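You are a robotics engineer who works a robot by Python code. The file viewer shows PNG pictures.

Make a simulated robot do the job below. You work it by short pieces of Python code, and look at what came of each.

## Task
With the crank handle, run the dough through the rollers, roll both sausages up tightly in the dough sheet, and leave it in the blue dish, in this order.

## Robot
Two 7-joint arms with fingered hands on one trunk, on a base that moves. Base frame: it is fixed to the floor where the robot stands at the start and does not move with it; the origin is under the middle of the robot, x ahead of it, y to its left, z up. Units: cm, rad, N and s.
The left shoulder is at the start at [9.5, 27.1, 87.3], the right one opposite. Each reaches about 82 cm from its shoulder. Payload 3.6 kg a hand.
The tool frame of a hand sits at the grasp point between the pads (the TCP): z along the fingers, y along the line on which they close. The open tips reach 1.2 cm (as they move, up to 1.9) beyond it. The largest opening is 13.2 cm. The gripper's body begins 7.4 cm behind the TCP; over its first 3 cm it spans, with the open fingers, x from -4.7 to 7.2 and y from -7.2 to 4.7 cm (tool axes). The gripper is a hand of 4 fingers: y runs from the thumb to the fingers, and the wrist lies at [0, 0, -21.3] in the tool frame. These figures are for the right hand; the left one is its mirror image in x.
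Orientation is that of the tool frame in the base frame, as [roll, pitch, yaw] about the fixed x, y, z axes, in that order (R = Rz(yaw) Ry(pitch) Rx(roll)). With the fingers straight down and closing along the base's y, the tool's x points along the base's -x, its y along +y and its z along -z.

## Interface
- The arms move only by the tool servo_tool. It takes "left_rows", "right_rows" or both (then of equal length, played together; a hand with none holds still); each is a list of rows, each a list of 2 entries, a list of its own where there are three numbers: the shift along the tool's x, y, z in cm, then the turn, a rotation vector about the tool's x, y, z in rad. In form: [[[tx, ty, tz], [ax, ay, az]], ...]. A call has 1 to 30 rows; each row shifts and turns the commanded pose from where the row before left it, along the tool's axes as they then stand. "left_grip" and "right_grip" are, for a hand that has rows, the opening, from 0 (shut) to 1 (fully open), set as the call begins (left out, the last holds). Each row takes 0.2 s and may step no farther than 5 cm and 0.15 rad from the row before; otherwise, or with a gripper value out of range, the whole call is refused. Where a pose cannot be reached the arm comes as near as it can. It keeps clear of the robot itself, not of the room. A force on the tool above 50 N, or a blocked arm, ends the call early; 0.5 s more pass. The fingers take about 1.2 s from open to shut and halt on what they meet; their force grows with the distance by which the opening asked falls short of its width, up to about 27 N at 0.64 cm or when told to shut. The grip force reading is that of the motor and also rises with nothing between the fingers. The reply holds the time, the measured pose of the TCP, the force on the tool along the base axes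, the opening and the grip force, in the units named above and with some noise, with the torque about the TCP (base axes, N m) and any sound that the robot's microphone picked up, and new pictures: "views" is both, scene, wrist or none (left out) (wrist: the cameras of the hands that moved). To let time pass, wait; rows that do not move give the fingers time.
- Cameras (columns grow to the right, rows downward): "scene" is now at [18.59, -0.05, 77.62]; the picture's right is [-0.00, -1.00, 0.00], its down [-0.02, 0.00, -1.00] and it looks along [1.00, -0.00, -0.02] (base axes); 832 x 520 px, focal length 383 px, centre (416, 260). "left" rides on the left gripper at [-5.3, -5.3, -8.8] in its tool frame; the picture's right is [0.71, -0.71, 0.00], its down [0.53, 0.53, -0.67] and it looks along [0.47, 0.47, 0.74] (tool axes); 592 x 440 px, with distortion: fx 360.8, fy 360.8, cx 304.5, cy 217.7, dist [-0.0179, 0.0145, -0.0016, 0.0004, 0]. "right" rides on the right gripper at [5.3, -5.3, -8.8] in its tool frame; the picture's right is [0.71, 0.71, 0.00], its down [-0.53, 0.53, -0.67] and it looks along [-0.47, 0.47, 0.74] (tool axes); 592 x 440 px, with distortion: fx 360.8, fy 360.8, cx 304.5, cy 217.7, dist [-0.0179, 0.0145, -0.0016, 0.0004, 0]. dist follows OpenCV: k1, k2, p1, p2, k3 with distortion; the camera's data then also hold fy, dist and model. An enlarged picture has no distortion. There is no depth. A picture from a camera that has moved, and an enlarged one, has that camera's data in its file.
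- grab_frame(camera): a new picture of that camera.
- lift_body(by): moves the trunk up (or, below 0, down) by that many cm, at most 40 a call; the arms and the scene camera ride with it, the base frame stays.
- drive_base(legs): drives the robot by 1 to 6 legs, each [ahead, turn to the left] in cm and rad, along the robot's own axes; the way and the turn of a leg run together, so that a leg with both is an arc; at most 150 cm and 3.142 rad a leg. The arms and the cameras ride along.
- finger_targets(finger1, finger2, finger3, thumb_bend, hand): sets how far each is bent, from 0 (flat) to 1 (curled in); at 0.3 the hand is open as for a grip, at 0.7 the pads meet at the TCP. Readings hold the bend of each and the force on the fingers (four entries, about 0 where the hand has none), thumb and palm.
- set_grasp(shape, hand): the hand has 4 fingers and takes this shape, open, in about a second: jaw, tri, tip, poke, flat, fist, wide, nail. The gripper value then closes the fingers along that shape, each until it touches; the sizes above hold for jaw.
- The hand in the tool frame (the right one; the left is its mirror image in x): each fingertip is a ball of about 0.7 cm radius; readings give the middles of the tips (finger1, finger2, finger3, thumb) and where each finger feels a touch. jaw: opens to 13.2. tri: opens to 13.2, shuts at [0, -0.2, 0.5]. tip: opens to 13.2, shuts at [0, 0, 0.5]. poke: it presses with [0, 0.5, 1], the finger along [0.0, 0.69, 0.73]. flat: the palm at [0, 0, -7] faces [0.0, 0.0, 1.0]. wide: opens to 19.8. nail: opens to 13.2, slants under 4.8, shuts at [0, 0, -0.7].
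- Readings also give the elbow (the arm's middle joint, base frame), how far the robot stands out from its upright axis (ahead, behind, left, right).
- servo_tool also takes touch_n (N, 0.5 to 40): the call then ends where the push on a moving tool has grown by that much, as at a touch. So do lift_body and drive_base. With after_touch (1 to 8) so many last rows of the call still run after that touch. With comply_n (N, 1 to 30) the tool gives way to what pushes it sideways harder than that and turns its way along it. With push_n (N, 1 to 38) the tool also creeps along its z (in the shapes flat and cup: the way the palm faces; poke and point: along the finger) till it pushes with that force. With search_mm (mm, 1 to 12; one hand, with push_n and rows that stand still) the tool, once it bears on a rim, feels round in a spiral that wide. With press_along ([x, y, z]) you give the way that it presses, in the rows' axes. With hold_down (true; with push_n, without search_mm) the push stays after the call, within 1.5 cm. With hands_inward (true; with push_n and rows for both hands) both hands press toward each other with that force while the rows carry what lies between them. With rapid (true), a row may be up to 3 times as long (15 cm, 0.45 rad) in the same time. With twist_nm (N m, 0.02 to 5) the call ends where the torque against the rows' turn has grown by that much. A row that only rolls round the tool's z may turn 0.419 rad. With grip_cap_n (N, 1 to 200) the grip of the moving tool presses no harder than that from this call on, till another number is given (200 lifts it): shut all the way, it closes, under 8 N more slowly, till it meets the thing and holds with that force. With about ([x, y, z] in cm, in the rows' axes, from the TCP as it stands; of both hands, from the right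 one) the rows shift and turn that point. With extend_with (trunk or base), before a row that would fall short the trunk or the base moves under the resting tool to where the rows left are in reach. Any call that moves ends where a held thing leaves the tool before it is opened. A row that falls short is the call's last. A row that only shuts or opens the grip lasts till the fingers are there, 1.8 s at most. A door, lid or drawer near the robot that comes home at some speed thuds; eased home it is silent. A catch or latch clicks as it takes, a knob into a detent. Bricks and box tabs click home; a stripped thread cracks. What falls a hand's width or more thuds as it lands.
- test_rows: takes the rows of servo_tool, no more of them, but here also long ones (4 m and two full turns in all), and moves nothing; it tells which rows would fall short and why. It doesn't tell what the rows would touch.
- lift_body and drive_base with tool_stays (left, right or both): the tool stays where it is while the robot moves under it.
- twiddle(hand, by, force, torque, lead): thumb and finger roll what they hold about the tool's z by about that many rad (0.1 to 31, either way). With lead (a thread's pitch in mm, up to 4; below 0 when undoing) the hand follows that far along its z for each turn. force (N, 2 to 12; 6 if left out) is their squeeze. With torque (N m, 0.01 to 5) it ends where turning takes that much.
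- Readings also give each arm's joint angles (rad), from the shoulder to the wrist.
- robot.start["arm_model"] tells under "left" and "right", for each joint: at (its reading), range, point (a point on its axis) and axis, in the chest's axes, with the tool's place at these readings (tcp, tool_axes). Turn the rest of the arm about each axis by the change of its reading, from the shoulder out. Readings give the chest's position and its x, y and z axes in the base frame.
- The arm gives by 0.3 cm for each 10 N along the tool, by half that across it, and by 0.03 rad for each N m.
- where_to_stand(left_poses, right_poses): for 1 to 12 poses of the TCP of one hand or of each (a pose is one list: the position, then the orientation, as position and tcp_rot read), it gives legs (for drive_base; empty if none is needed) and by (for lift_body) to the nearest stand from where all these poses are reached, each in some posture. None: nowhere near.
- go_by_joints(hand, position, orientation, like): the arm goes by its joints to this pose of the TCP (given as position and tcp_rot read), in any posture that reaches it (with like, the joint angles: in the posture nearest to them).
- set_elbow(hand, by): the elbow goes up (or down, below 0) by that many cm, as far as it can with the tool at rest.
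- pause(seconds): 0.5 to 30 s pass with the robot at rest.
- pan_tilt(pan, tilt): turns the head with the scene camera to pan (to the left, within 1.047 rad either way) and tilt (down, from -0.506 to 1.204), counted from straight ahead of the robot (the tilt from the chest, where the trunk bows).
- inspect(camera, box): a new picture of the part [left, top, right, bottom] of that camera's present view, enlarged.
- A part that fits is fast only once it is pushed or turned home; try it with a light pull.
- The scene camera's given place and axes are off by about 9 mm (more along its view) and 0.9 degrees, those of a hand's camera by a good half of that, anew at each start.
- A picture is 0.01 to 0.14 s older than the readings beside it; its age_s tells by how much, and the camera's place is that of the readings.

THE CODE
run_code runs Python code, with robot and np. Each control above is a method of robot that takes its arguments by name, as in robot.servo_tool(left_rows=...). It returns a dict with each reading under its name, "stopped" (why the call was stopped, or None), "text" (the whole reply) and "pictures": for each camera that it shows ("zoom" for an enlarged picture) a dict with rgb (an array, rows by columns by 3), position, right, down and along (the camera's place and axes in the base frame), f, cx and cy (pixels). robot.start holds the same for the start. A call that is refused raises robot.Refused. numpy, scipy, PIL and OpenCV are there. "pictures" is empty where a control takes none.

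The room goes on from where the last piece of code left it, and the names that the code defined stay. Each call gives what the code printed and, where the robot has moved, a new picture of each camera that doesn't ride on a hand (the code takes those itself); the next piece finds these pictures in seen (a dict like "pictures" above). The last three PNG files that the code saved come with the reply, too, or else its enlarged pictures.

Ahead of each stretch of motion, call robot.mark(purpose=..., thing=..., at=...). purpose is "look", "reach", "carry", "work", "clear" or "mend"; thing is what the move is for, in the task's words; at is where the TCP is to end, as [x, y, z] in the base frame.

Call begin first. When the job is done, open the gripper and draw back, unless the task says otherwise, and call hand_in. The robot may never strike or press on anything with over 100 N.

Request:
begin()

```text
The code runs in /workdir/runs/start0.
time_s: 0.0
left_position: [48.48, 31.39, 104.83]
left_tcp_rot: [3.141, -0.001, -3.139]
left_contact_force: [0.8, 0.0, 0.4]
left_torque: [-0.02, -0.02, -0.01]
left_grip_width: 13.18
left_grip_force: 0.1
left_shape: jaw
left_bend: [0.3, 0.3, 0.3, 0.3]
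left_finger forces: [0.0, 0.0, 0.1, 0.0, 0.0, 0.0]
left_fingertips: [[-7.29, -0.04, 0.43], [-0.06, 7.23, 0.48], [7.32, -0.02, 0.55], [-0.03, -7.37, 0.48]]
left_joint angles: [2.909, 1.065, -2.185, 1.021, -0.744, 2.011, -1.173]
left_elbow: [24.45, 39.17, 111.97]
right_position: [34.97, -5.73, 105.93]
right_tcp_rot: [3.14, 0.0, -3.141]
right_contact_force: [0.0, 0.0, 0.1]
right_torque: [0.0, -0.03, 0.02]
right_grip_width: 13.18
right_grip_force: 0.1
right_shape: jaw
right_bend: [0.3, 0.3, 0.3, 0.3]
right_finger forces: [0.1, 0.0, 0.0, 0.0, 0.0, 0.1]
right_fingertips: [[7.2, -0.01, 0.52], [-0.05, 7.2, 0.51], [-7.24, 0.04, 0.43], [0.06, -7.31, 0.55]]
right_joint angles: [2.798, 0.761, -1.398, 1.255, 2.478, -2.011, -0.237]
right_elbow: [27.17, -29.86, 113.09]
trunk travel left (down, up): [-12.0, 55.6]
robot x, y, heading: [-0.07, 0.1, 0.004]
stands out: [56.6, 25.0, 46.8, 36.3]
chest position: [6.27, 0.03, 84.22]
chest axes: [[0.9572, 0.0, -0.2894], [0.0, 1.0, 0.0], [0.2894, 0.0, 0.9572]]
head pan, tilt: [-0.005, 0.017]
at 0 s; pictures: scene
```

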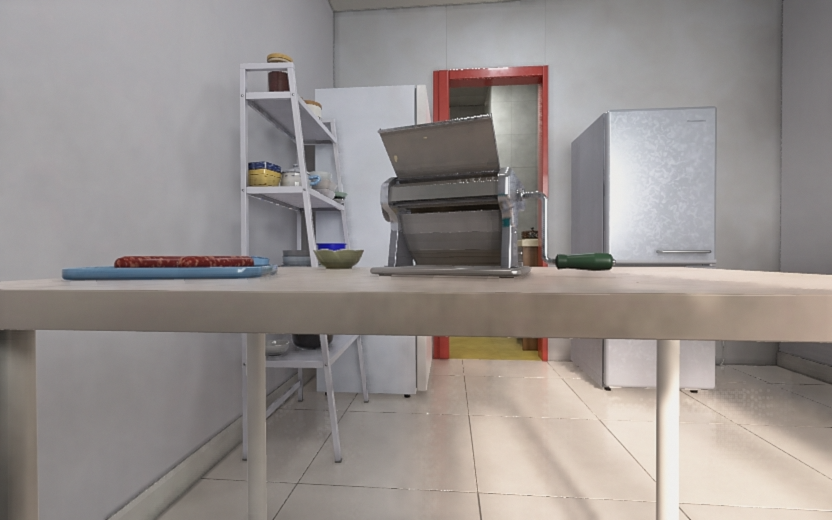

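```python
import json
from PIL import Image
s=robot.start
for k,v in s.items():
    if k not in('pictures','text'): print(k, v)
for c in ['left','right']:
    r=robot.grab_frame(camera=c)
    p=r['pictures'][c]
    print({k:v for k,v in p.items() if k!='rgb'})
    Image.fromarray(p['rgb']).save(f'{c}0.png')
r=robot.inspect(camera='scene',box=[340,90,640,300])
print(r['pictures'].keys())
Image.fromarray(r['pictures']['zoom']['rgb']).save('z0.png')
```

```text
stopped None
time_s 0.0
left_position [48.48, 31.39, 104.83]
left_tcp_rot [3.141, -0.001, -3.139]
left_contact_force [0.8, 0.0, 0.4]
left_torque [-0.02, -0.02, -0.01]
left_grip_width 13.18
left_grip_force 0.1
left_shape jaw
left_bend [0.3, 0.3, 0.3, 0.3]
left_finger forces [0.0, 0.0, 0.1, 0.0, 0.0, 0.0]
left_fingertips [[-7.29, -0.04, 0.43], [-0.06, 7.23, 0.48], [7.32, -0.02, 0.55], [-0.03, -7.37, 0.48]]
left_joint angles [2.909, 1.065, -2.185, 1.021, -0.744, 2.011, -1.173]
left_elbow [24.45, 39.17, 111.97]
right_position [34.97, -5.73, 105.93]
right_tcp_rot [3.14, 0.0, -3.141]
right_contact_force [0.0, 0.0, 0.1]
right_torque [0.0, -0.03, 0.02]
right_grip_width 13.18
right_grip_force 0.1
right_shape jaw
right_bend [0.3, 0.3, 0.3, 0.3]
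right_finger forces [0.1, 0.0, 0.0, 0.0, 0.0, 0.1]
right_fingertips [[7.2, -0.01, 0.52], [-0.05, 7.2, 0.51], [-7.24, 0.04, 0.43], [0.06, -7.31, 0.55]]
right_joint angles [2.798, 0.761, -1.398, 1.255, 2.478, -2.011, -0.237]
right_elbow [27.17, -29.86, 113.09]
trunk travel left (down, up) [-12.0, 55.6]
robot x, y, heading [-0.07, 0.1, 0.004]
stands out [56.6, 25.0, 46.8, 36.3]
chest position [6.27, 0.03, 84.22]
chest axes [[0.9572, 0.0, -0.2894], [0.0, 1.0, 0.0], [0.2894, 0.0, 0.9572]]
head pan, tilt [-0.005, 0.017]
arm_model {'left': {'at': [2.91016, 1.0643, -2.18533, 1.02119, -0.74334, 2.01132, -1.17338], 'range': [[-1.15192, 2.96706], [-0.40143, 2.56563], [-2.56563, 2.56563], [0.03491, 2.51327], [-2.86234, 2.86234], [-2.00713, 2.00713], [-3.00197, 3.00197]], 'point': [[1.87, 21.46, 0.13], [2.33, 27.09, 3.92], [3.87, 31.33, 12.12], [9.48, 39.23, 31.9], [15.06, 38.19, 39.73], [28.27, 31.35, 52.46], [29.87, 31.35, 47.2]], 'axis': [[0.0003, -0.9553, -0.2955], [-0.9736, -0.0678, 0.2181], [-0.1646, -0.4535, -0.8759], [0.7042, 0.5678, -0.4263], [-0.6749, 0.349, -0.6501], [0.3694, 0.9225, 0.1118], [-0.29, 0.0002, 0.957]], 'slides': [False, False, False, False, False, False, False], 'tcp': [34.45, 31.35, 32.09], 'tool_axes': [[-0.957, -0.0011, -0.29], [-0.001, 1.0, -0.0005], [0.29, -0.0002, -0.957]]}, 'right': {'at': [2.79759, 0.76044, -1.39783, 1.25559, 2.47872, -2.01149, -0.23684], 'range': [[-1.15192, 2.96706], [-0.40143, 2.56563], [-2.56563, 2.56563], [0.03491, 2.51327], [-2.86234, 2.86234], [-2.00713, 2.00713], [-3.00197, 3.00197]], 'point': [[1.87, -21.46, 0.12], [2.55, -27.11, 3.85], [5.36, -28.75, 12.63], [11.9, -29.72, 33.65], [13.48, -22.99, 40.4], [15.04, -5.77, 49.6], [16.63, -5.77, 44.34]], 'axis': [[-0.0003, -0.9553, 0.2955], [0.9417, -0.0996, -0.3212], [0.3012, -0.1753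, 0.9373], [-0.9535, -0.0704, 0.2932], [0.0795, 0.8793, 0.4697], [0.9305, -0.2344, 0.2814], [0.2895, 0.0001, -0.9572]], 'slides': [False, False, False, False, False, False, False], 'tcp': [21.2, -5.77, 29.23], 'tool_axes': [[-0.9572, -0.0003, -0.2895], [-0.0003, 1.0, 0.0], [0.2895, 0.0001, -0.9572]]}}
{'position': array([ 53.87,  26.06, 113.41]), 'right': array([-7.057e-01, -7.086e-01,  2.000e-04]), 'down': array([-0.5267,  0.5248,  0.6687]), 'along': array([-0.4739,  0.4718, -0.7435]), 'f': 360.8, 'cx': 304.5, 'cy': 217.7, 'fy': 360.8, 'dist': array([-0.0179,  0.0145, -0.0016,  0.0004,  0.    ]), 'model': 'radial', 'age_s': 0.041}
{'position': array([ 29.76, -11.17, 114.61]), 'right': array([-0.7066,  0.7077,  0.0009]), 'down': array([0.5271, 0.5254, 0.6679]), 'along': array([ 0.4721,  0.4722, -0.7443]), 'f': 360.8, 'cx': 304.5, 'cy': 217.7, 'fy': 360.8, 'dist': array([-0.0179,  0.0145, -0.0016,  0.0004,  0.    ]), 'model': 'radial', 'age_s': 0.029}
dict_keys(['zoom'])
at 0 s; pictures: left0.png, right0.png, z0.png
```

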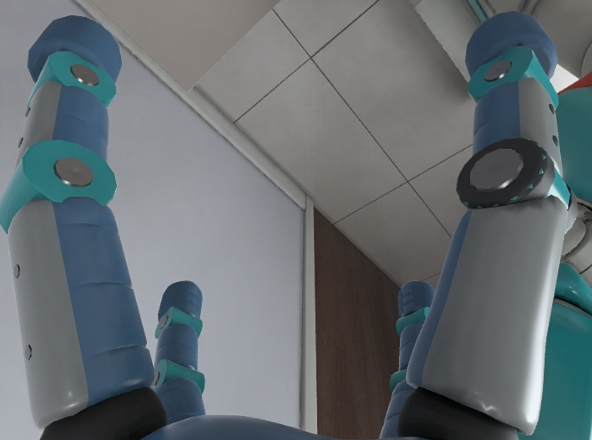

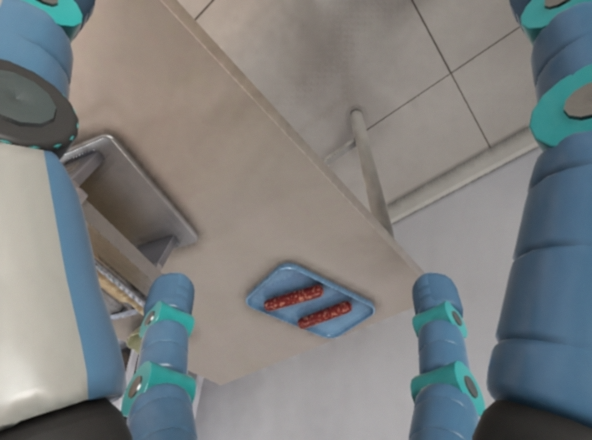

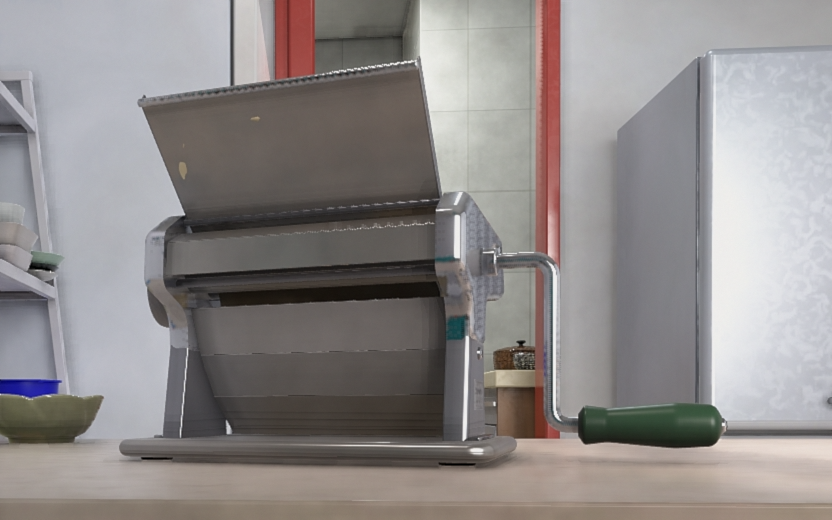

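```python
robot.mark(purpose='look',thing='table with the rollers, dough, sausages and blue dish',at=[35,-5.7,144])
r=robot.lift_body(by=38)
print(r['text'])
r=robot.pan_tilt(pan=0.1,tilt=0.6)
print(r['text'])
p=r['pictures']['scene']
print({k:v for k,v in p.items() if k!='rgb'})
```

```text
time_s: 5.0
left_position: [48.62, 31.46, 142.63]
left_tcp_rot: [3.141, 0.001, -3.139]
left_contact_force: [-0.8, -1.1, 0.5]
left_torque: [0.01, 0.02, 0.01]
left_grip_width: 13.18
left_grip_force: 0.0
left_shape: jaw
left_bend: [0.3, 0.3, 0.3, 0.3]
left_finger forces: [0.0, 0.0, 0.0, 0.0, 0.0, 0.0]
left_fingertips: [[-7.29, -0.04, 0.43], [-0.06, 7.23, 0.48], [7.32, -0.02, 0.55], [-0.03, -7.37, 0.48]]
left_joint angles: [2.482, 0.724, -2.553, 0.562, -0.412, 2.011, -1.51]
left_elbow: [23.63, 31.61, 149.51]
right_position: [35.12, -5.87, 143.81]
right_tcp_rot: [-3.139, -0.006, 3.141]
right_contact_force: [0.0, 0.1, -0.3]
right_torque: [-0.02, -0.01, -0.04]
right_grip_width: 13.18
right_grip_force: 0.1
right_shape: jaw
right_bend: [0.3, 0.3, 0.3, 0.3]
right_finger forces: [0.0, 0.0, 0.1, 0.0, 0.0, 0.0]
right_fingertips: [[7.2, -0.01, 0.52], [-0.05, 7.2, 0.51], [-7.24, 0.04, 0.43], [0.06, -7.31, 0.55]]
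right_joint angles: [2.487, 0.639, -1.482, 1.044, 2.435, -2.014, -0.464]
right_elbow: [22.15, -27.19, 150.98]
trunk travel left (down, up): [-50.0, 17.6]
robot x, y, heading: [-0.07, 0.1, 0.004]
stands out: [56.7, 25.0, 39.4, 34.6]
chest position: [0.39, -0.02, 122.1]
chest axes: [[0.9999, 0.0, -0.0115], [0.0, 1.0, -0.0001], [0.0115, 0.0001, 0.9999]]
head pan, tilt: [-0.005, 0.017]
time_s: 6.4
left_position: [48.6, 31.47, 142.72]
left_tcp_rot: [3.141, 0.001, -3.141]
left_contact_force: [-0.7, -0.2, -0.5]
left_torque: [0.01, 0.01, 0.01]
left_grip_width: 13.18
left_grip_force: 0.0
left_shape: jaw
left_bend: [0.3, 0.3, 0.3, 0.3]
left_finger forces: [0.0, 0.0, 0.1, 0.1, 0.1, 0.0]
left_fingertips: [[-7.29, -0.04, 0.43], [-0.06, 7.23, 0.48], [7.32, -0.02, 0.55], [-0.03, -7.37, 0.48]]
left_joint angles: [2.482, 0.723, -2.553, 0.56, -0.412, 2.012, -1.51]
left_elbow: [23.63, 31.61, 149.51]
right_position: [35.03, -5.85, 143.84]
right_tcp_rot: [-3.139, -0.004, 3.141]
right_contact_force: [0.0, 0.2, 0.5]
right_torque: [-0.01, 0.0, 0.01]
right_grip_width: 13.18
right_grip_force: 0.0
right_shape: jaw
right_bend: [0.3, 0.3, 0.3, 0.3]
right_finger forces: [0.0, 0.0, 0.0, 0.1, 0.0, 0.1]
right_fingertips: [[7.2, -0.01, 0.52], [-0.05, 7.2, 0.51], [-7.24, 0.04, 0.43], [0.06, -7.31, 0.55]]
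right_joint angles: [2.487, 0.639, -1.482, 1.042, 2.433, -2.016, -0.464]
right_elbow: [21.95, -27.48, 151.29]
trunk travel left (down, up): [-50.0, 17.6]
robot x, y, heading: [-0.07, 0.1, 0.004]
stands out: [56.6, 25.0, 39.4, 34.6]
chest position: [0.35, -0.03, 122.11]
chest axes: [[0.9999, 0.0, -0.0112], [0.0, 1.0, 0.0], [0.0112, 0.0, 0.9999]]
head pan, tilt: [0.098, 0.599]
{'position': array([ 17.48,   0.97, 110.81]), 'right': array([ 9.760e-02, -9.952e-01, -1.000e-04]), 'down': array([-0.5617, -0.055 , -0.8255]), 'along': array([ 0.8216,  0.0806, -0.5644]), 'f': 383.4, 'cx': 416.0, 'cy': 260.0, 'age_s': 0.049}
at 6 s; pictures: scene
```

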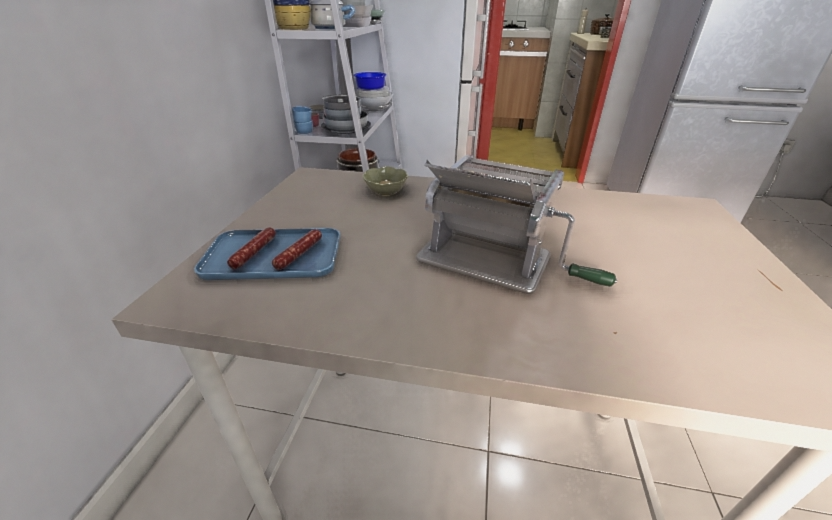

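```python
def zoom(box,name,cam='scene'):
    r=robot.inspect(camera=cam,box=box)
    p=r['pictures']['zoom']
    Image.fromarray(p['rgb']).save(name+'.png')
    return p
def grab(cam,name=None):
    r=robot.grab_frame(camera=cam)
    p=r['pictures'][cam]
    if name: Image.fromarray(p['rgb']).save(name+'.png')
    return p
S0=robot.start['pictures']['scene']
S1=seen['scene']
Z1=zoom([400,140,640,310],'z1')
Z2=zoom([180,200,360,300],'z2')
Z3=zoom([420,140,580,240],'z3')
print({k:v for k,v in Z1.items() if k!='rgb'})
```

```text
{'position': array([ 17.48,   0.97, 110.81]), 'right': array([ 9.760e-02, -9.952e-01, -1.000e-04]), 'down': array([-0.5617, -0.055 , -0.8255]), 'along': array([ 0.8216,  0.0806, -0.5644]), 'f': 1172.8, 'cx': 97.9, 'cy': 367.1, 'age_s': 0.049}
at 6 s; pictures: z1.png, z2.png, z3.png
```

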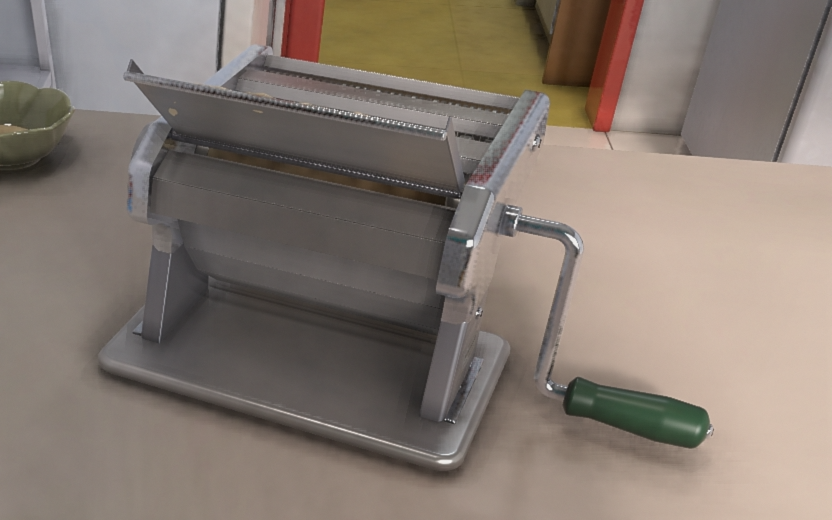

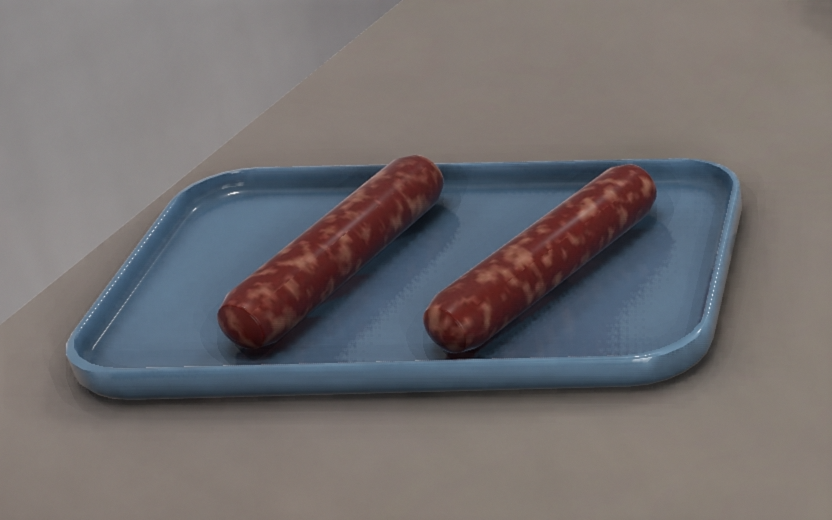

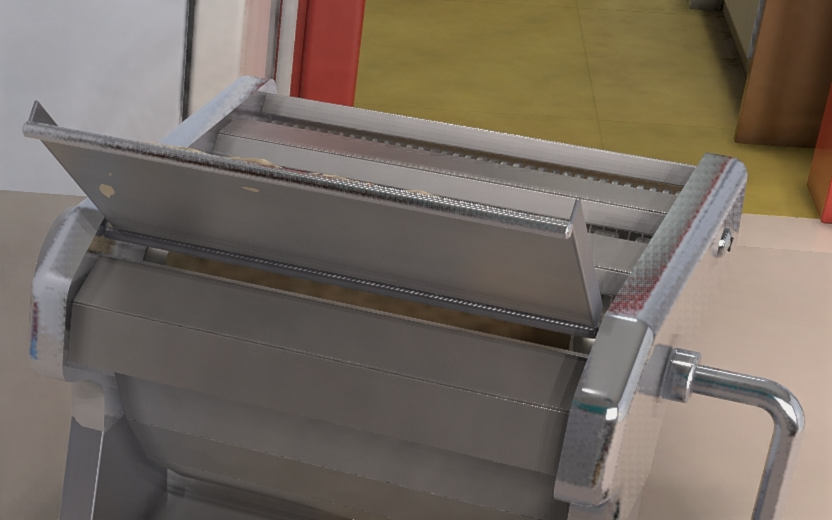

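```python
R1=grab('right','r1')
Z4=zoom([340,150,430,210],'z4')
print({k:v for k,v in R1.items() if k!='rgb'})
Z5=zoom([60,200,280,360],'z5','right')
```

```text
{'position': array([ 29.8 , -11.11, 152.59]), 'right': array([-0.7055,  0.7087,  0.0015]), 'down': array([0.5309, 0.5271, 0.6636]), 'along': array([ 0.4695,  0.469 , -0.7481]), 'f': 360.8, 'cx': 304.5, 'cy': 217.7, 'fy': 360.8, 'dist': array([-0.0179,  0.0145, -0.0016,  0.0004,  0.    ]), 'model': 'radial', 'age_s': 0.032}
at 6 s; pictures: r1.png, z4.png, z5.png
```

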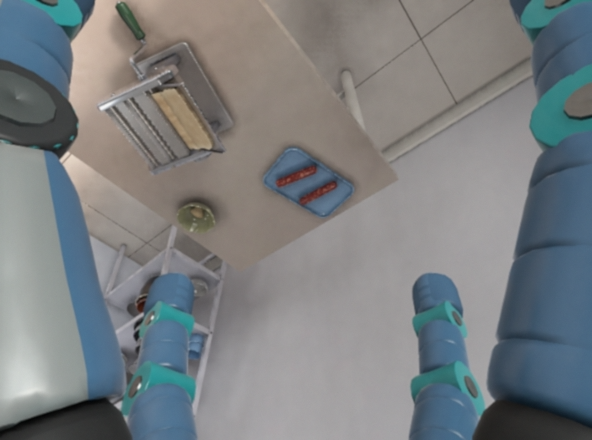

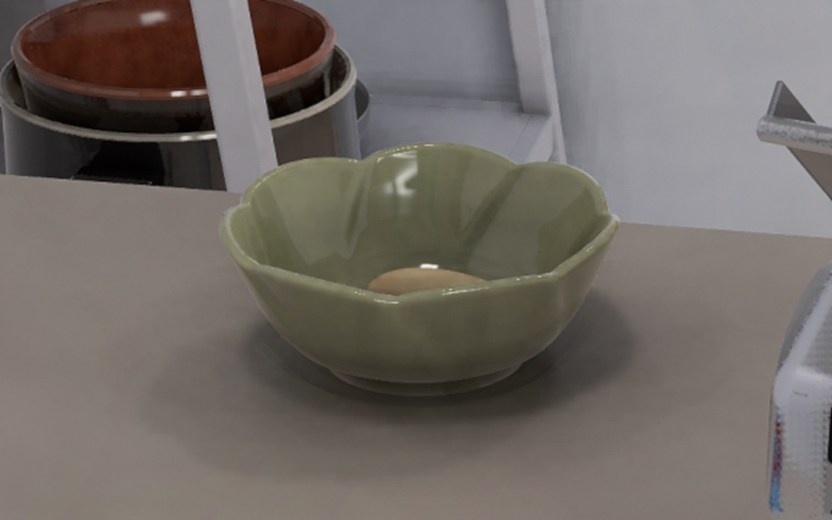

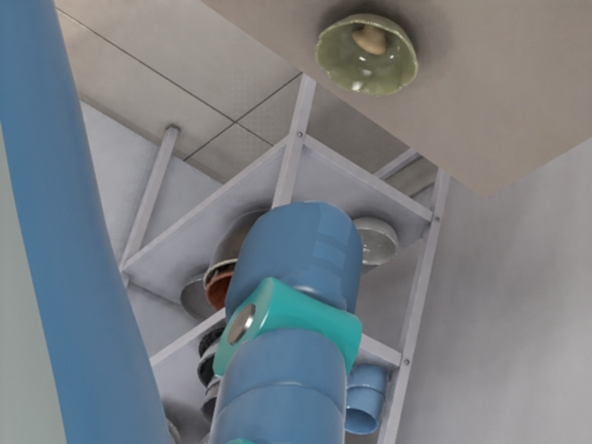

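```python
Z6=zoom([80,10,260,190],'z6','right')
Z7=zoom([130,70,240,170],'z7','right')
Z8=zoom([250,135,365,225],'z8','right')
```

```text
at 6 s; pictures: z6.png, z7.png, z8.png
```

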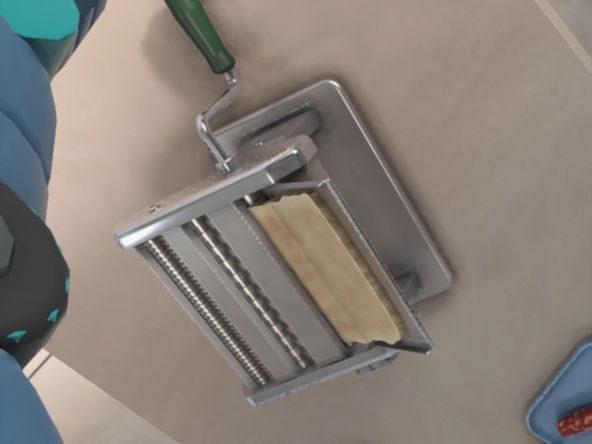

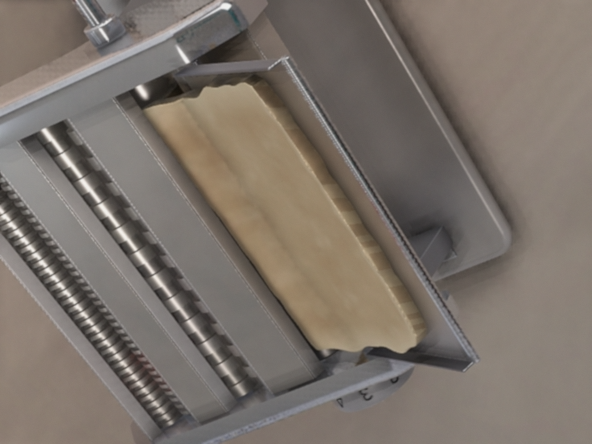

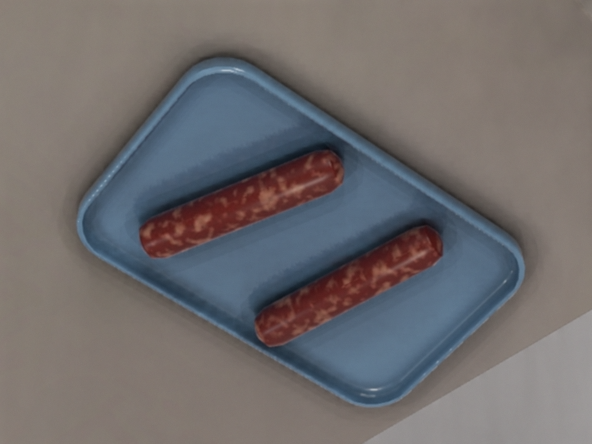

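```python
import cv2
from scipy.spatial.transform import Rotation as Rot
np.set_printoptions(precision=2,suppress=True,linewidth=150)
def ray(p,u,v):
    if 'dist' in p and p['dist'] is not None and np.any(np.array(p['dist'])!=0):
        K=np.array([[p['f'],0,p['cx']],[0,p.get('fy',p['f']),p['cy']],[0,0,1]])
        x,y=cv2.undistortPoints(np.array([[[u,v]]],float),K,np.array(p['dist'],float))[0,0]
    else:
        x=(u-p['cx'])/p['f'];y=(v-p['cy'])/p['f']
    d=np.array(p['along'])+x*np.array(p['right'])+y*np.array(p['down'])
    return np.array(p['position'],float),d/np.linalg.norm(d)
def tri(*obs):
    A=np.zeros((3,3));b=np.zeros(3);rs=[]
    for p,u,v in obs:
        o,d=ray(p,u,v);M=np.eye(3)-np.outer(d,d);A+=M;b+=M@o;rs.append((o,M))
    X=np.linalg.solve(A,b)
    return X,[round(float(np.linalg.norm(M@(X-o))),2) for o,M in rs]
def onz(p,u,v,z):
    o,d=ray(p,u,v);return o+d*(z-o[2])/d[2]
def proj(p,X):
    X=np.array(X,float)-np.array(p['position'])
    z=X@np.array(p['along']);x=X@np.array(p['right'])/z;y=X@np.array(p['down'])/z
    if 'dist' in p and p['dist'] is not None:
        k1,k2,p1,p2,k3=p['dist'];r2=x*x+y*y;f=1+k1*r2+k2*r2*r2
        x,y=x*f+2*p1*x*y+p2*(r2+2*x*x),y*f+p1*(r2+2*y*y)+2*p2*x*y
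    return np.array([p['cx']+p['f']*x,p['cy']+p['f']*y])
# zoom z0 camera (scene at start)
Z0=dict(S0); 
print({k:v for k,v in S0.items() if k!='rgb'})
# box [340,90,640,300] -> 832x520: scale 520/210
sc=520/210; w=832/sc; l=490-w/2
Z0['f']=S0['f']*sc; Z0['cx']=(S0['cx']-l)*sc; Z0['cy']=(S0['cy']-90)*sc
print('table corner NL',tri((S1,113,321),(R1,397,178)))
print('table corner FL',tri((S1,299,168),(R1,240,271)))
print('handle tip',tri((Z0,727,426),(Z1,713,431)))
print('handle root',tri((Z0,580,424),(Z1,567,395),(Z6,225,68)))
print('hub',tri((Z0,497,261),(Z1,519,222),(Z6,223,163)))
print('elbow top',tri((Z0,551,263),(Z1,574,240),(Z6,202,122)))
print('elbow bottom',tri((Z0,553,421),(Z1,545,384),(Z6,235,88)))
print('tray R top',tri((Z0,419,60),(Z1,446,135),(Z6,328,180)))
print('tray L top',tri((Z0,140,101),(Z1,127,76),(Z6,432,351)))
print('saus1 near',tri((Z2,248,318),(Z8,428,243)))
print('saus1 far',tri((Z2,415,180),(Z8,270,328)))
print('saus2 near',tri((Z2,455,322),(Z8,328,168)))
print('saus2 far',tri((Z2,630,188),(Z8,155,238)))
```

```text
{'position': array([18.59, -0.05, 77.62]), 'right': array([-0., -1.,  0.]), 'down': array([-0.02,  0.  , -1.  ]), 'along': array([ 1.  , -0.  , -0.02]), 'f': 383.4, 'cx': 416.0, 'cy': 260.0, 'age_s': 0.045}
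table corner NL (array([51.57, 45.37, 74.65]), [0.18, 0.18])
table corner FL (array([112.13,  40.89,  73.26]), [0.66, 0.66])
handle tip (array([ 64.8 , -24.19,  76.51]), [0.17, 0.17])
handle root (array([ 67.1 , -18.4 ,  76.47]), [0.34, 0.66, 0.99])
hub (array([ 68.98, -14.54,  85.07]), [0.26, 0.48, 0.73])
elbow top (array([ 67.62, -16.97,  84.82]), [0.27, 0.65, 0.92])
elbow bottom (array([ 67.76, -17.25,  76.63]), [0.34, 0.48, 0.82])
tray R top (array([60.6, -8.6, 92.7]), [0.17, 0.43, 0.6])
tray L top (array([66.3 ,  4.24, 92.62]), [0.14, 0.25, 0.37])
saus1 near (array([63.76, 33.99, 76.61]), [0.17, 0.17])
saus1 far (array([74.05, 32.53, 76.08]), [0.26, 0.26])
saus2 near (array([64.2 , 26.89, 76.61]), [0.2, 0.2])
saus2 far (array([73.87, 23.86, 76.3 ]), [0.31, 0.31])
at 6 s; pictures: none, as the robot has not moved
```

```python
def ortho(p,z,x0,x1,y0,y1,s=8,name=None,grid=10):
    H=int((x1-x0)*s);W=int((y1-y0)*s)
    xs=x1-(np.arange(H)+.5)/s; ys=y1-(np.arange(W)+.5)/s
    X=np.stack([np.repeat(xs[:,None],W,1),np.repeat(ys[None],H,0),np.full((H,W),z)],-1).reshape(-1,3)
    uv=proj(p,X)
    im=cv2.remap(np.ascontiguousarray(p['rgb']),uv[0].reshape(H,W).astype('f4'),uv[1].reshape(H,W).astype('f4'),cv2.INTER_CUBIC)
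    if grid:
        for x in np.arange(np.ceil(x0/grid)*grid,x1,grid):
            r=int((x1-x)*s);cv2.line(im,(0,r),(W,r),(255,255,0),1);cv2.putText(im,'%g'%x,(2,r-2),0,0.4,(255,255,255),1)
        for y in np.arange(np.ceil(y0/grid)*grid,y1,grid):
            c=int((y1-y)*s);cv2.line(im,(c,0),(c,H),(255,255,0),1);cv2.putText(im,'%g'%y,(c+2,12),0,0.4,(255,255,255),1)
    if name: Image.fromarray(im).save(name+'.png')
    return im
ortho(S1,74.6,40,120,-65,55,8,'o1')
ortho(R1,74.6,40,120,-65,55,8,'o2')
ortho(S1,0,40,300,-170,130,3,'o3',grid=20);
```

```text
at 6 s; pictures: o1.png, o2.png, o3.png
```

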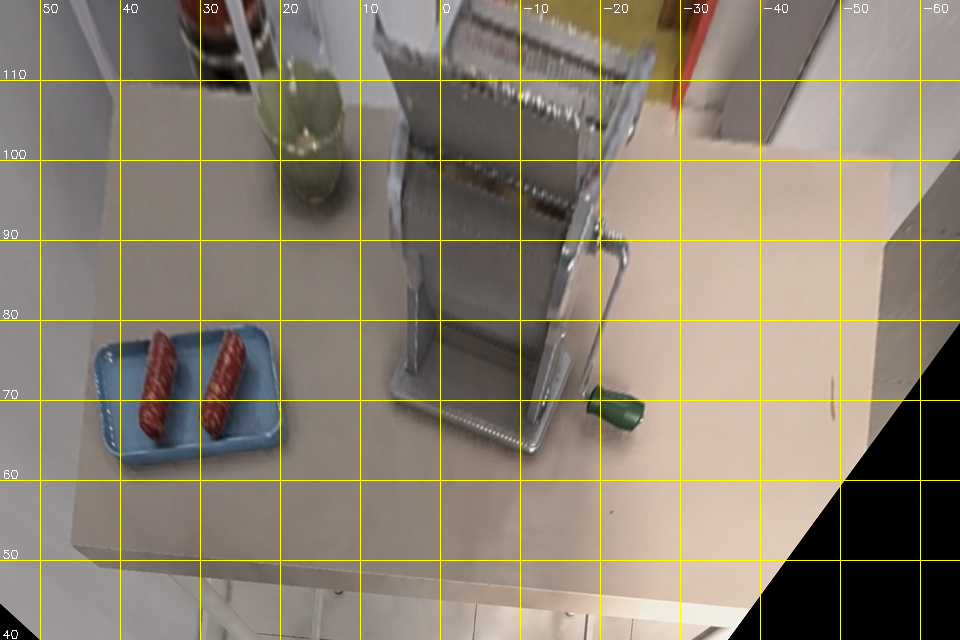

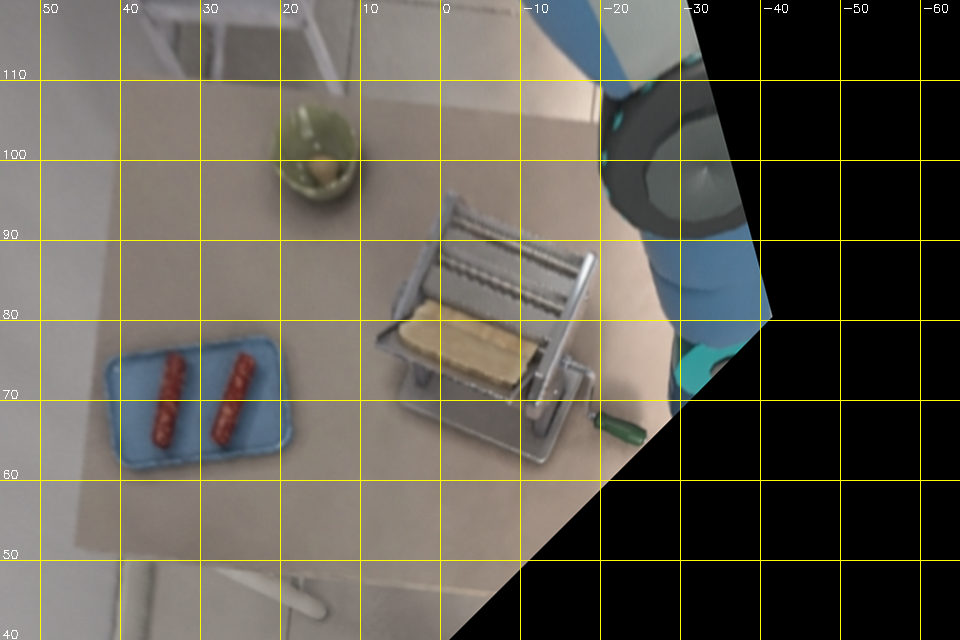

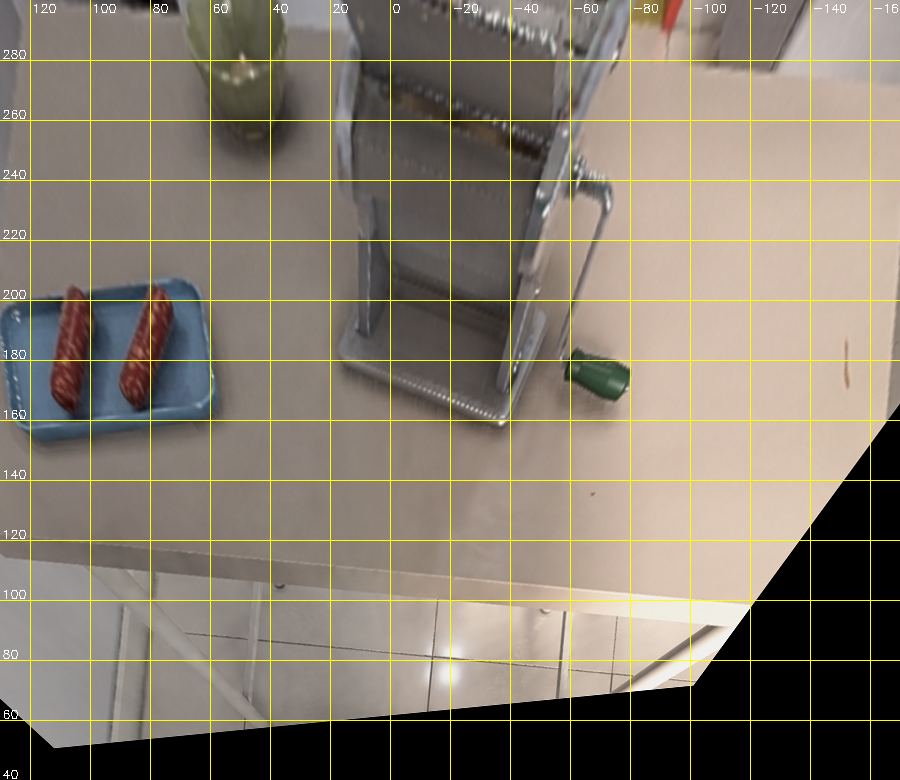

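```python
from scipy.optimize import least_squares
AM=robot.start['arm_model']
def unit(v): v=np.array(v,float); return v/np.linalg.norm(v)
def state():
    global ST
    ST=robot.grab_frame(camera='scene'); return ST
r=state(); print(list(r.keys()))
def rpy2R(r): return Rot.from_euler('xyz',r).as_matrix()
def R2rpy(R): return Rot.from_matrix(R).as_euler('xyz')
def fk(h,q,full=False):
    m=AM[h];R=np.eye(3);t=np.zeros(3);pts=[]
    for i in range(7):
        ax=unit(m['axis'][i]);p=np.array(m['point'][i])
        pts.append(R@p+t)
        Ri=Rot.from_rotvec(ax*(q[i]-m['at'][i])).as_matrix()
        t=R@(p-Ri@p)+t;R=R@Ri
    P=R@np.array(m['tcp'])+t;Rt=R@np.array(m['tool_axes']).T
    return (P,Rt,pts) if full else (P,Rt)
print(fk('right',[2.487, 0.639, -1.482, 1.042, 2.433, -2.016, -0.464]))
yaw=np.radians(-22.5); fM=np.array([np.cos(yaw),np.sin(yaw),0]); aM=np.array([-np.sin(yaw),np.cos(yaw),0]); UP=np.array([0,0,1.])
def Rright(z,u):
    z=unit(z);u=unit(np.array(u)-z*(z@u));v=np.cross(z,u)
    return np.stack([(u+v)/2**.5,(v-u)/2**.5,z],1)
t=np.radians(15)
Rc=Rright(-UP*np.cos(t)+aM*np.sin(t),-aM)
C=np.array([67.1,-18.4,84.8])-3.5*aM
poses=[list(C+8.3*(np.sin(a)*fM-np.cos(a)*UP))+list(R2rpy(Rc)) for a in np.arange(0,6.2,np.pi/2)]
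Rd=rpy2R([np.pi,0,np.pi])
print(robot.where_to_stand(right_poses=poses,left_poses=[[78,0,90,np.pi,0,np.pi]]))
print(robot.where_to_stand(right_poses=poses+[[92,-15,76,np.pi,0,np.pi]],left_poses=[[78,0,90,np.pi,0,np.pi],[92,-8,76,np.pi,0,np.pi]]))
```

```text
['stopped', 'text', 'taken', 'pictures']
(array([34.38, -5.83, 22.2 ]), array([[-1.  ,  0.  ,  0.01],
       [ 0.  ,  1.  , -0.  ],
       [-0.01, -0.  , -1.  ]]))
{'stopped': None, 'text': 'legs: [[0.0, -0.244], [30.92, 0.0], [0.0, 0.244]]\nby: -10.0', 'legs': [[0.0, -0.244], [30.92, 0.0], [0.0, 0.244]], 'by': -10.0, 'pictures': {}}
{'stopped': None, 'text': 'legs: None\nby: None', 'legs': None, 'by': None, 'pictures': {}}
at 6 s; pictures: scene
```

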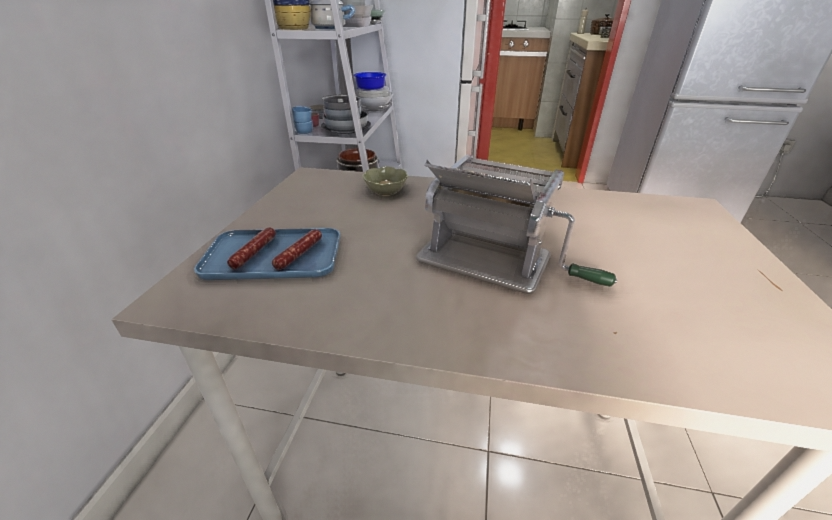

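```python
robot.mark(purpose='look',thing='way round the table to the outlet of the rollers',at=[35,-5.8,143.8])
r=robot.pan_tilt(pan=-0.9,tilt=0.6)
S2=r['pictures']['scene']
ortho(S2,0,-40,260,-230,70,3,'o3',grid=20);
```

```text
at 8 s; pictures: scene, o3.png
```

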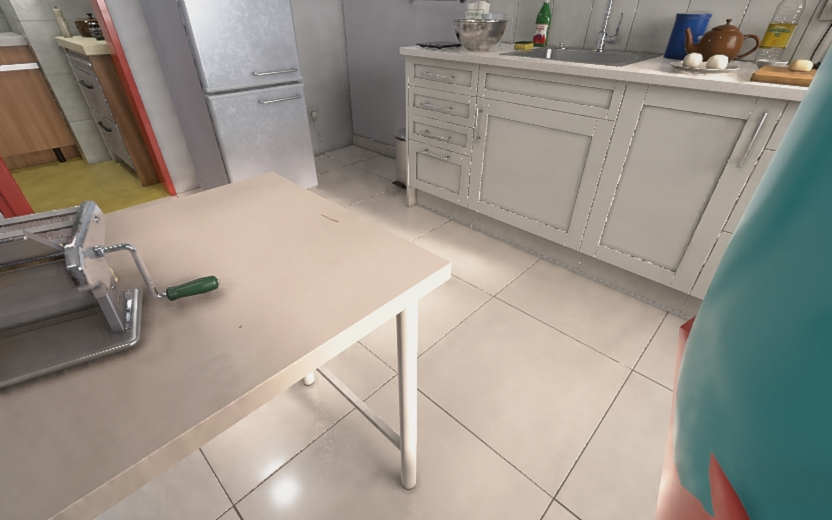

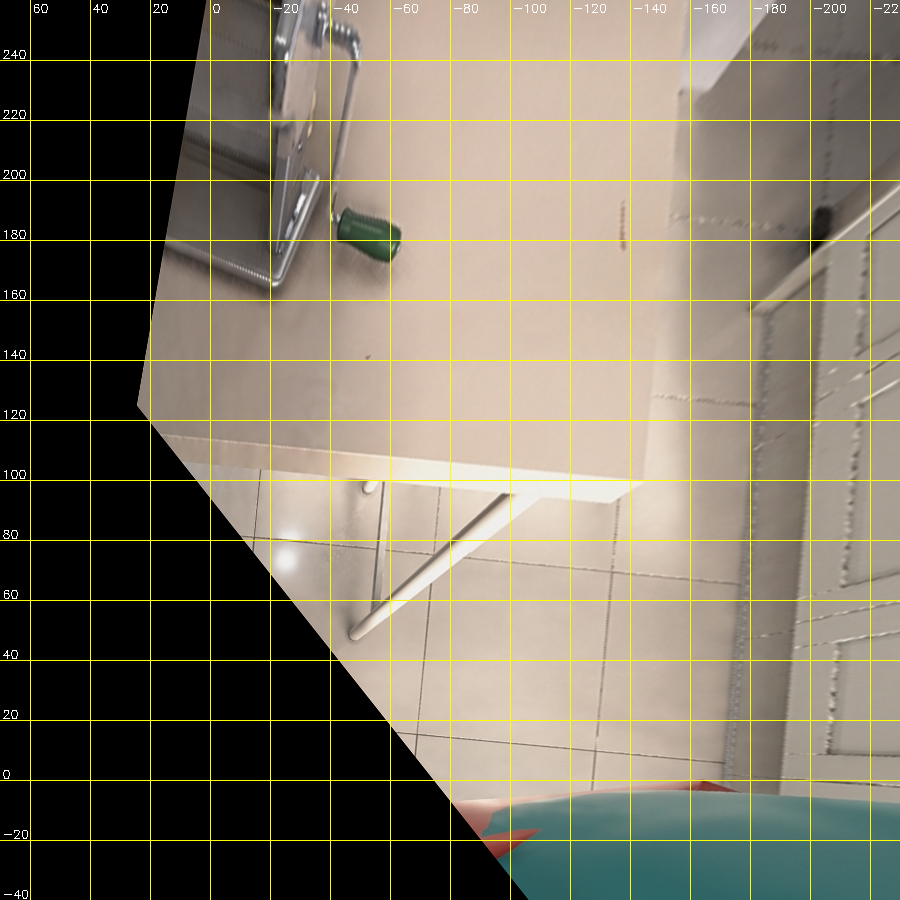

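```python
ty=np.radians(-5.3); TX=np.array([np.cos(ty),np.sin(ty),0]); TY=np.array([-np.sin(ty),np.cos(ty),0])
def T(P): return np.array([P@TX,P@TY,P[2]])
for n,P in dict(NR=onz(S2,451,263,74.6),FR=onz(S2,272,172,74.6),NL=onz(S1,113,321,74.6),FL=onz(S1,299,168,74.6),c1=onz(S2,410,206,0),c2=onz(S2,685,318,0),fr=onz(S0,607,390,0),sh=onz(S0,338,461,0),cab=onz(S0,408,397,0)).items(): print(n,P,T(P))
robot.mark(purpose='reach',thing='crank handle, from the outlet side of the rollers',at=[66,-22,100])
robot.pan_tilt(pan=0.3,tilt=0.6)
r=robot.drive_base(legs=[[0,-np.pi/2+ty-0.004]])
print(r['robot x, y, heading'],r['stands out'],r['stopped'])
```

```text
NR [ 41.56 -52.23  74.6 ] [ 46.21 -48.16  74.6 ]
FR [ 99.46 -57.57  74.6 ] [104.35 -48.14  74.6 ]
NL [51.58 45.65 74.6 ] [47.14 50.22 74.6 ]
FL [109.08  40.27  74.6 ] [104.9   50.17  74.6 ]
c1 [ 155.76 -180.94   -0.  ] [ 171.81 -165.78   -0.  ]
c2 [  -0.84 -171.27    0.  ] [  14.98 -170.62    0.  ]
fr [ 233.67 -109.14    0.  ] [242.75 -87.09   0.  ]
sh [160.28  28.39   0.  ] [156.97  43.07   0.  ]
cab [223.65   3.32   0.  ] [222.39  23.96   0.  ]
[6.92, -0.74, -1.671] [56.7, 25.9, 39.2, 34.7] None
at 15 s; pictures: scene
```

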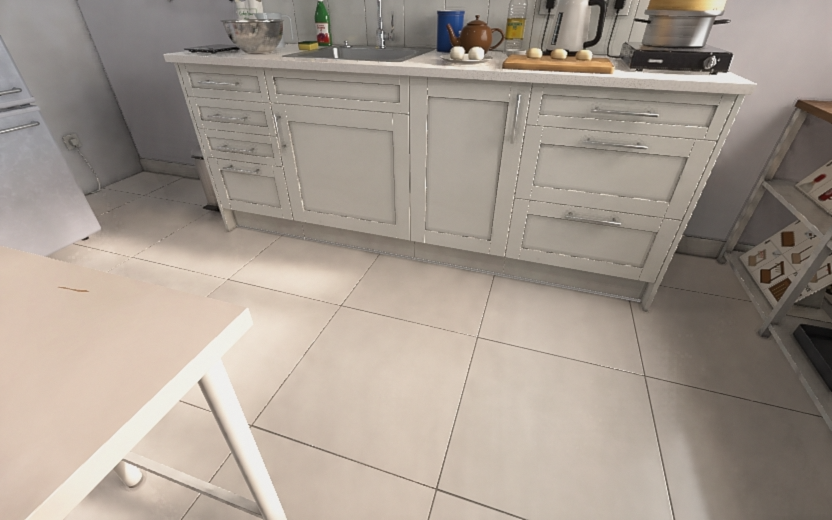

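```python
S3=seen['scene']
print(S3['position'],T(onz(S3,248,308,74.6)),T(onz(S3,229,231,0)),T(onz(S3,646,310,0)))
print(r['text'])
```

```text
[  8.05 -18.1  110.8 ] [ 43.98 -49.79  74.6 ] [ 166.8  -170.53    0.  ] [ -50.18 -163.75    0.  ]
time_s: 15.0
left_position: [32.79, -52.38, 142.77]
left_tcp_rot: [3.14, 0.003, 1.464]
left_contact_force: [0.3, -0.7, 0.1]
left_torque: [-0.03, 0.02, 0.03]
left_grip_width: 13.18
left_grip_force: 0.1
left_shape: jaw
left_bend: [0.3, 0.3, 0.3, 0.3]
left_finger forces: [0.1, 0.1, 0.0, 0.1, 0.0, 0.0]
left_fingertips: [[-7.29, -0.04, 0.43], [-0.06, 7.23, 0.48], [7.32, -0.02, 0.55], [-0.03, -7.37, 0.48]]
left_joint angles: [2.485, 0.721, -2.55, 0.564, -0.412, 2.012, -1.504]
left_elbow: [36.03, -27.4, 149.59]
right_position: [-2.66, -34.89, 143.95]
right_tcp_rot: [-3.14, -0.005, 1.462]
right_contact_force: [0.1, 0.2, 0.6]
right_torque: [0.01, 0.01, 0.0]
right_grip_width: 13.18
right_grip_force: 0.1
right_shape: jaw
right_bend: [0.3, 0.3, 0.3, 0.3]
right_finger forces: [0.0, 0.0, 0.0, 0.0, 0.0, 0.0]
right_fingertips: [[7.2, -0.01, 0.52], [-0.05, 7.2, 0.51], [-7.24, 0.04, 0.43], [0.06, -7.31, 0.55]]
right_joint angles: [2.489, 0.646, -1.478, 1.047, 2.433, -2.018, -0.464]
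right_elbow: [-22.58, -19.56, 151.22]
trunk travel left (down, up): [-49.8, 17.7]
robot x, y, heading: [6.92, -0.74, -1.671]
stands out: [56.7, 25.9, 39.2, 34.7]
chest position: [6.85, -1.08, 122.14]
chest axes: [[-0.1063, -0.9943, -0.0122], [0.9943, -0.1063, -0.0001], [-0.0012, -0.0121, 0.9999]]
head pan, tilt: [0.3, 0.599]
at 15 s; pictures: none, as the robot has not moved
```

```python
r=robot.drive_base(legs=[[50,0],[55*np.pi/2,np.pi/2],[38,0],[47*np.pi/2,np.pi/2]])
print(r['robot x, y, heading'],r['stands out'],r['stopped'])
S4=r['pictures']['scene']
x,y,h=r['robot x, y, heading']; print(T(np.array([x,y,0])),np.degrees(h-ty))
```

```text
[143.04, -72.2, 1.435] [56.9, 26.1, 39.1, 34.8] None
[149.1  -58.68   0.  ] 87.51944360127314
at 29 s; pictures: scene
```

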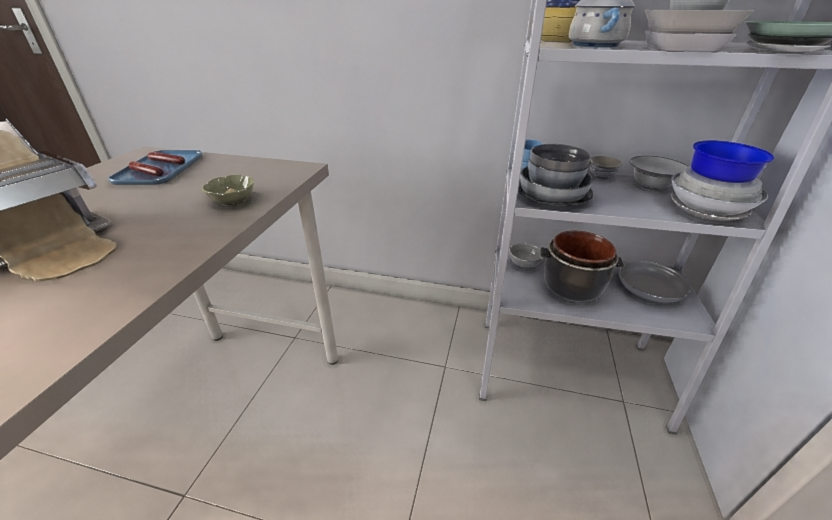

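```python
Z9=zoom([0,110,260,300],'z9')
for n,P in dict(FL=onz(S4,327,164,74.6),e=onz(S4,0,427,74.6),NL=onz(S4,143,147,74.6),sh=onz(S4,483,399,0),sh2=onz(S4,673,431,0),d1=onz(S4,116,245,74.6),d2=onz(S4,35,280,74.6),bowl=onz(S4,230,200,75.6),leg=onz(S4,332,361,0)).items(): print(n,P,T(P))
```

```text
FL [103.13  37.27  74.6 ] [99.25 46.63 74.6 ]
e [ 96.73 -39.76  74.6 ] [ 99.99 -30.66  74.6 ]
NL [44.65 41.88 74.6 ] [40.59 45.82 74.6 ]
sh [151.19  26.93   0.  ] [148.06  40.78   0.  ]
sh2 [209.38  25.06   0.  ] [206.17  44.29   0.  ]
d1 [80.34 -7.06 74.6 ] [80.65  0.39 74.6 ]
d2 [ 76.09 -18.12  74.6 ] [ 77.44 -11.01  74.6 ]
bowl [91.53 11.22 75.6 ] [90.1  19.63 75.6 ]
leg [95.8  34.14  0.  ] [92.23 42.84  0.  ]
at 29 s; pictures: z9.png
```

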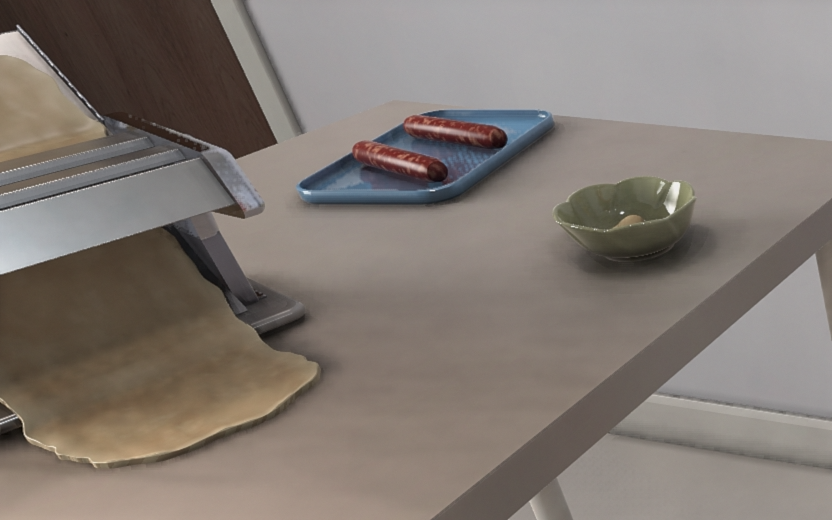

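```python
def Rhand(h,z,u):
    # tool frame with finger direction z and the camera's corner toward u
    z=unit(z);u=np.array(u,float);u=unit(u-z*(z@u));v=np.cross(z,u)
    if h=='right': return np.stack([(u+v)/2**.5,(v-u)/2**.5,z],1)
    return np.stack([(-u+v)/2**.5,(-u-v)/2**.5,z],1)
def chest_at(x,y,hd,cz):
    k=max(0,(123.6-cz)/(123.6-84.2));Rz=Rot.from_euler('z',hd).as_matrix()
    return np.array([x,y,0])+Rz@np.array([0.15+6.15*k,0,cz]),Rz@Rot.from_euler('y',0.2936*k).as_matrix()
def ik(h,P,R,ch,q0,w=0.02):
    Pc=ch[1].T@(np.array(P)-ch[0]);Rc=ch[1].T@R
    rg=np.array(AM[h]['range']);mid=rg.mean(1);half=(rg[:,1]-rg[:,0])/2
    def f(q):
        p,r=fk(h,q)
        return np.r_[p-Pc,20*Rot.from_matrix(r@Rc.T).as_rotvec(),w*(q-q0),0.1*((q-mid)/half)**5]
    s=least_squares(f,np.clip(q0,rg[:,0]+1e-3,rg[:,1]-1e-3),bounds=(rg[:,0],rg[:,1]),max_nfev=60)
    return s.x,np.linalg.norm(s.fun[:6]),np.minimum(s.x-rg[:,0],rg[:,1]-s.x)
p,R_,pts=fk('left',AM['left']['at'],True)
print([np.linalg.norm(pts[i]-pts[j]) for i,j in[(1,3),(3,5),(5,6)]],np.linalg.det(Rhand('left',[0,0,-1],[1,0,0])))
off=-5.3*TX-4*TY
Cc=C+off
for Xb,cz,tf in [(128,110,40),(128,105,30),(125,110,30),(131,105,45),(128,115,45)]:
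    B=Xb*TX-4*TY; ch=chest_at(B[0],B[1],np.pi+ty,cz)
    t=np.radians(15);tf_=np.radians(tf)
    z=(-UP*np.cos(tf_)-fM*np.sin(tf_))*np.cos(t)+aM*np.sin(t)
    R=Rhand('left',z,-aM);q=np.array([1.0,0.6,-1.0,1.2,-0.4,1.0,-1.5]);out=[]
    for a in np.arange(0,6.2,np.pi/4):
        q,e,m=ik('left',Cc+8.3*(np.sin(a)*fM-np.cos(a)*UP),R,ch,q);out.append((round(e,1),round(m.min(),2),int(m.argmin())))
    print(Xb,cz,tf,[(float(a),float(b),c) for a,b,c in out],q)
```

```text
[np.float64(31.32702507420709), np.float64(28.946020451868684), np.float64(5.49796325924428)] 0.9999999999999999
128 110 40 [(0.0, 0.98, 2), (0.0, 0.79, 4), (0.0, 0.72, 3), (0.0, 0.78, 3), (0.0, 1.06, 3), (0.0, 1.04, 3), (0.0, 0.74, 3), (0.0, 0.83, 3)] [ 1.3   0.56 -1.31  0.87 -1.53  0.57  0.85]
128 105 30 [(0.0, 1.19, 1), (0.0, 0.91, 3), (0.0, 0.75, 3), (0.0, 0.86, 3), (0.0, 0.99, 5), (0.0, 0.89, 3), (0.0, 0.59, 3), (0.0, 0.8, 3)] [ 1.47  0.58 -1.3   0.84 -1.44  0.85  0.88]
125 110 30 [(0.0, 1.11, 4), (0.0, 0.87, 3), (0.0, 0.69, 3), (0.0, 0.76, 3), (0.0, 1.05, 3), (0.0, 1.06, 3), (0.0, 0.79, 3), (0.0, 0.9, 3)] [ 1.34  0.59 -1.32  0.93 -1.52  0.76  0.95]
131 105 45 [(0.0, 0.94, 4), (0.0, 0.79, 4), (0.0, 0.73, 3), (0.0, 0.81, 3), (0.0, 1.1, 3), (0.0, 0.99, 3), (0.0, 0.71, 3), (0.0, 0.85, 3)] [ 1.39  0.61 -1.28  0.89 -1.52  0.56  0.84]
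128 115 45 [(0.0, 0.58, 2), (0.0, 0.85, 2), (0.0, 0.8, 3), (0.0, 0.81, 3), (0.0, 1.08, 3), (0.0, 0.84, 6), (0.0, 0.46, 6), (0.0, 0.43, 6)] [ 1.12  0.41 -1.07  0.66  1.55 -0.5  -2.57]
at 29 s; pictures: none, as the robot has not moved
```

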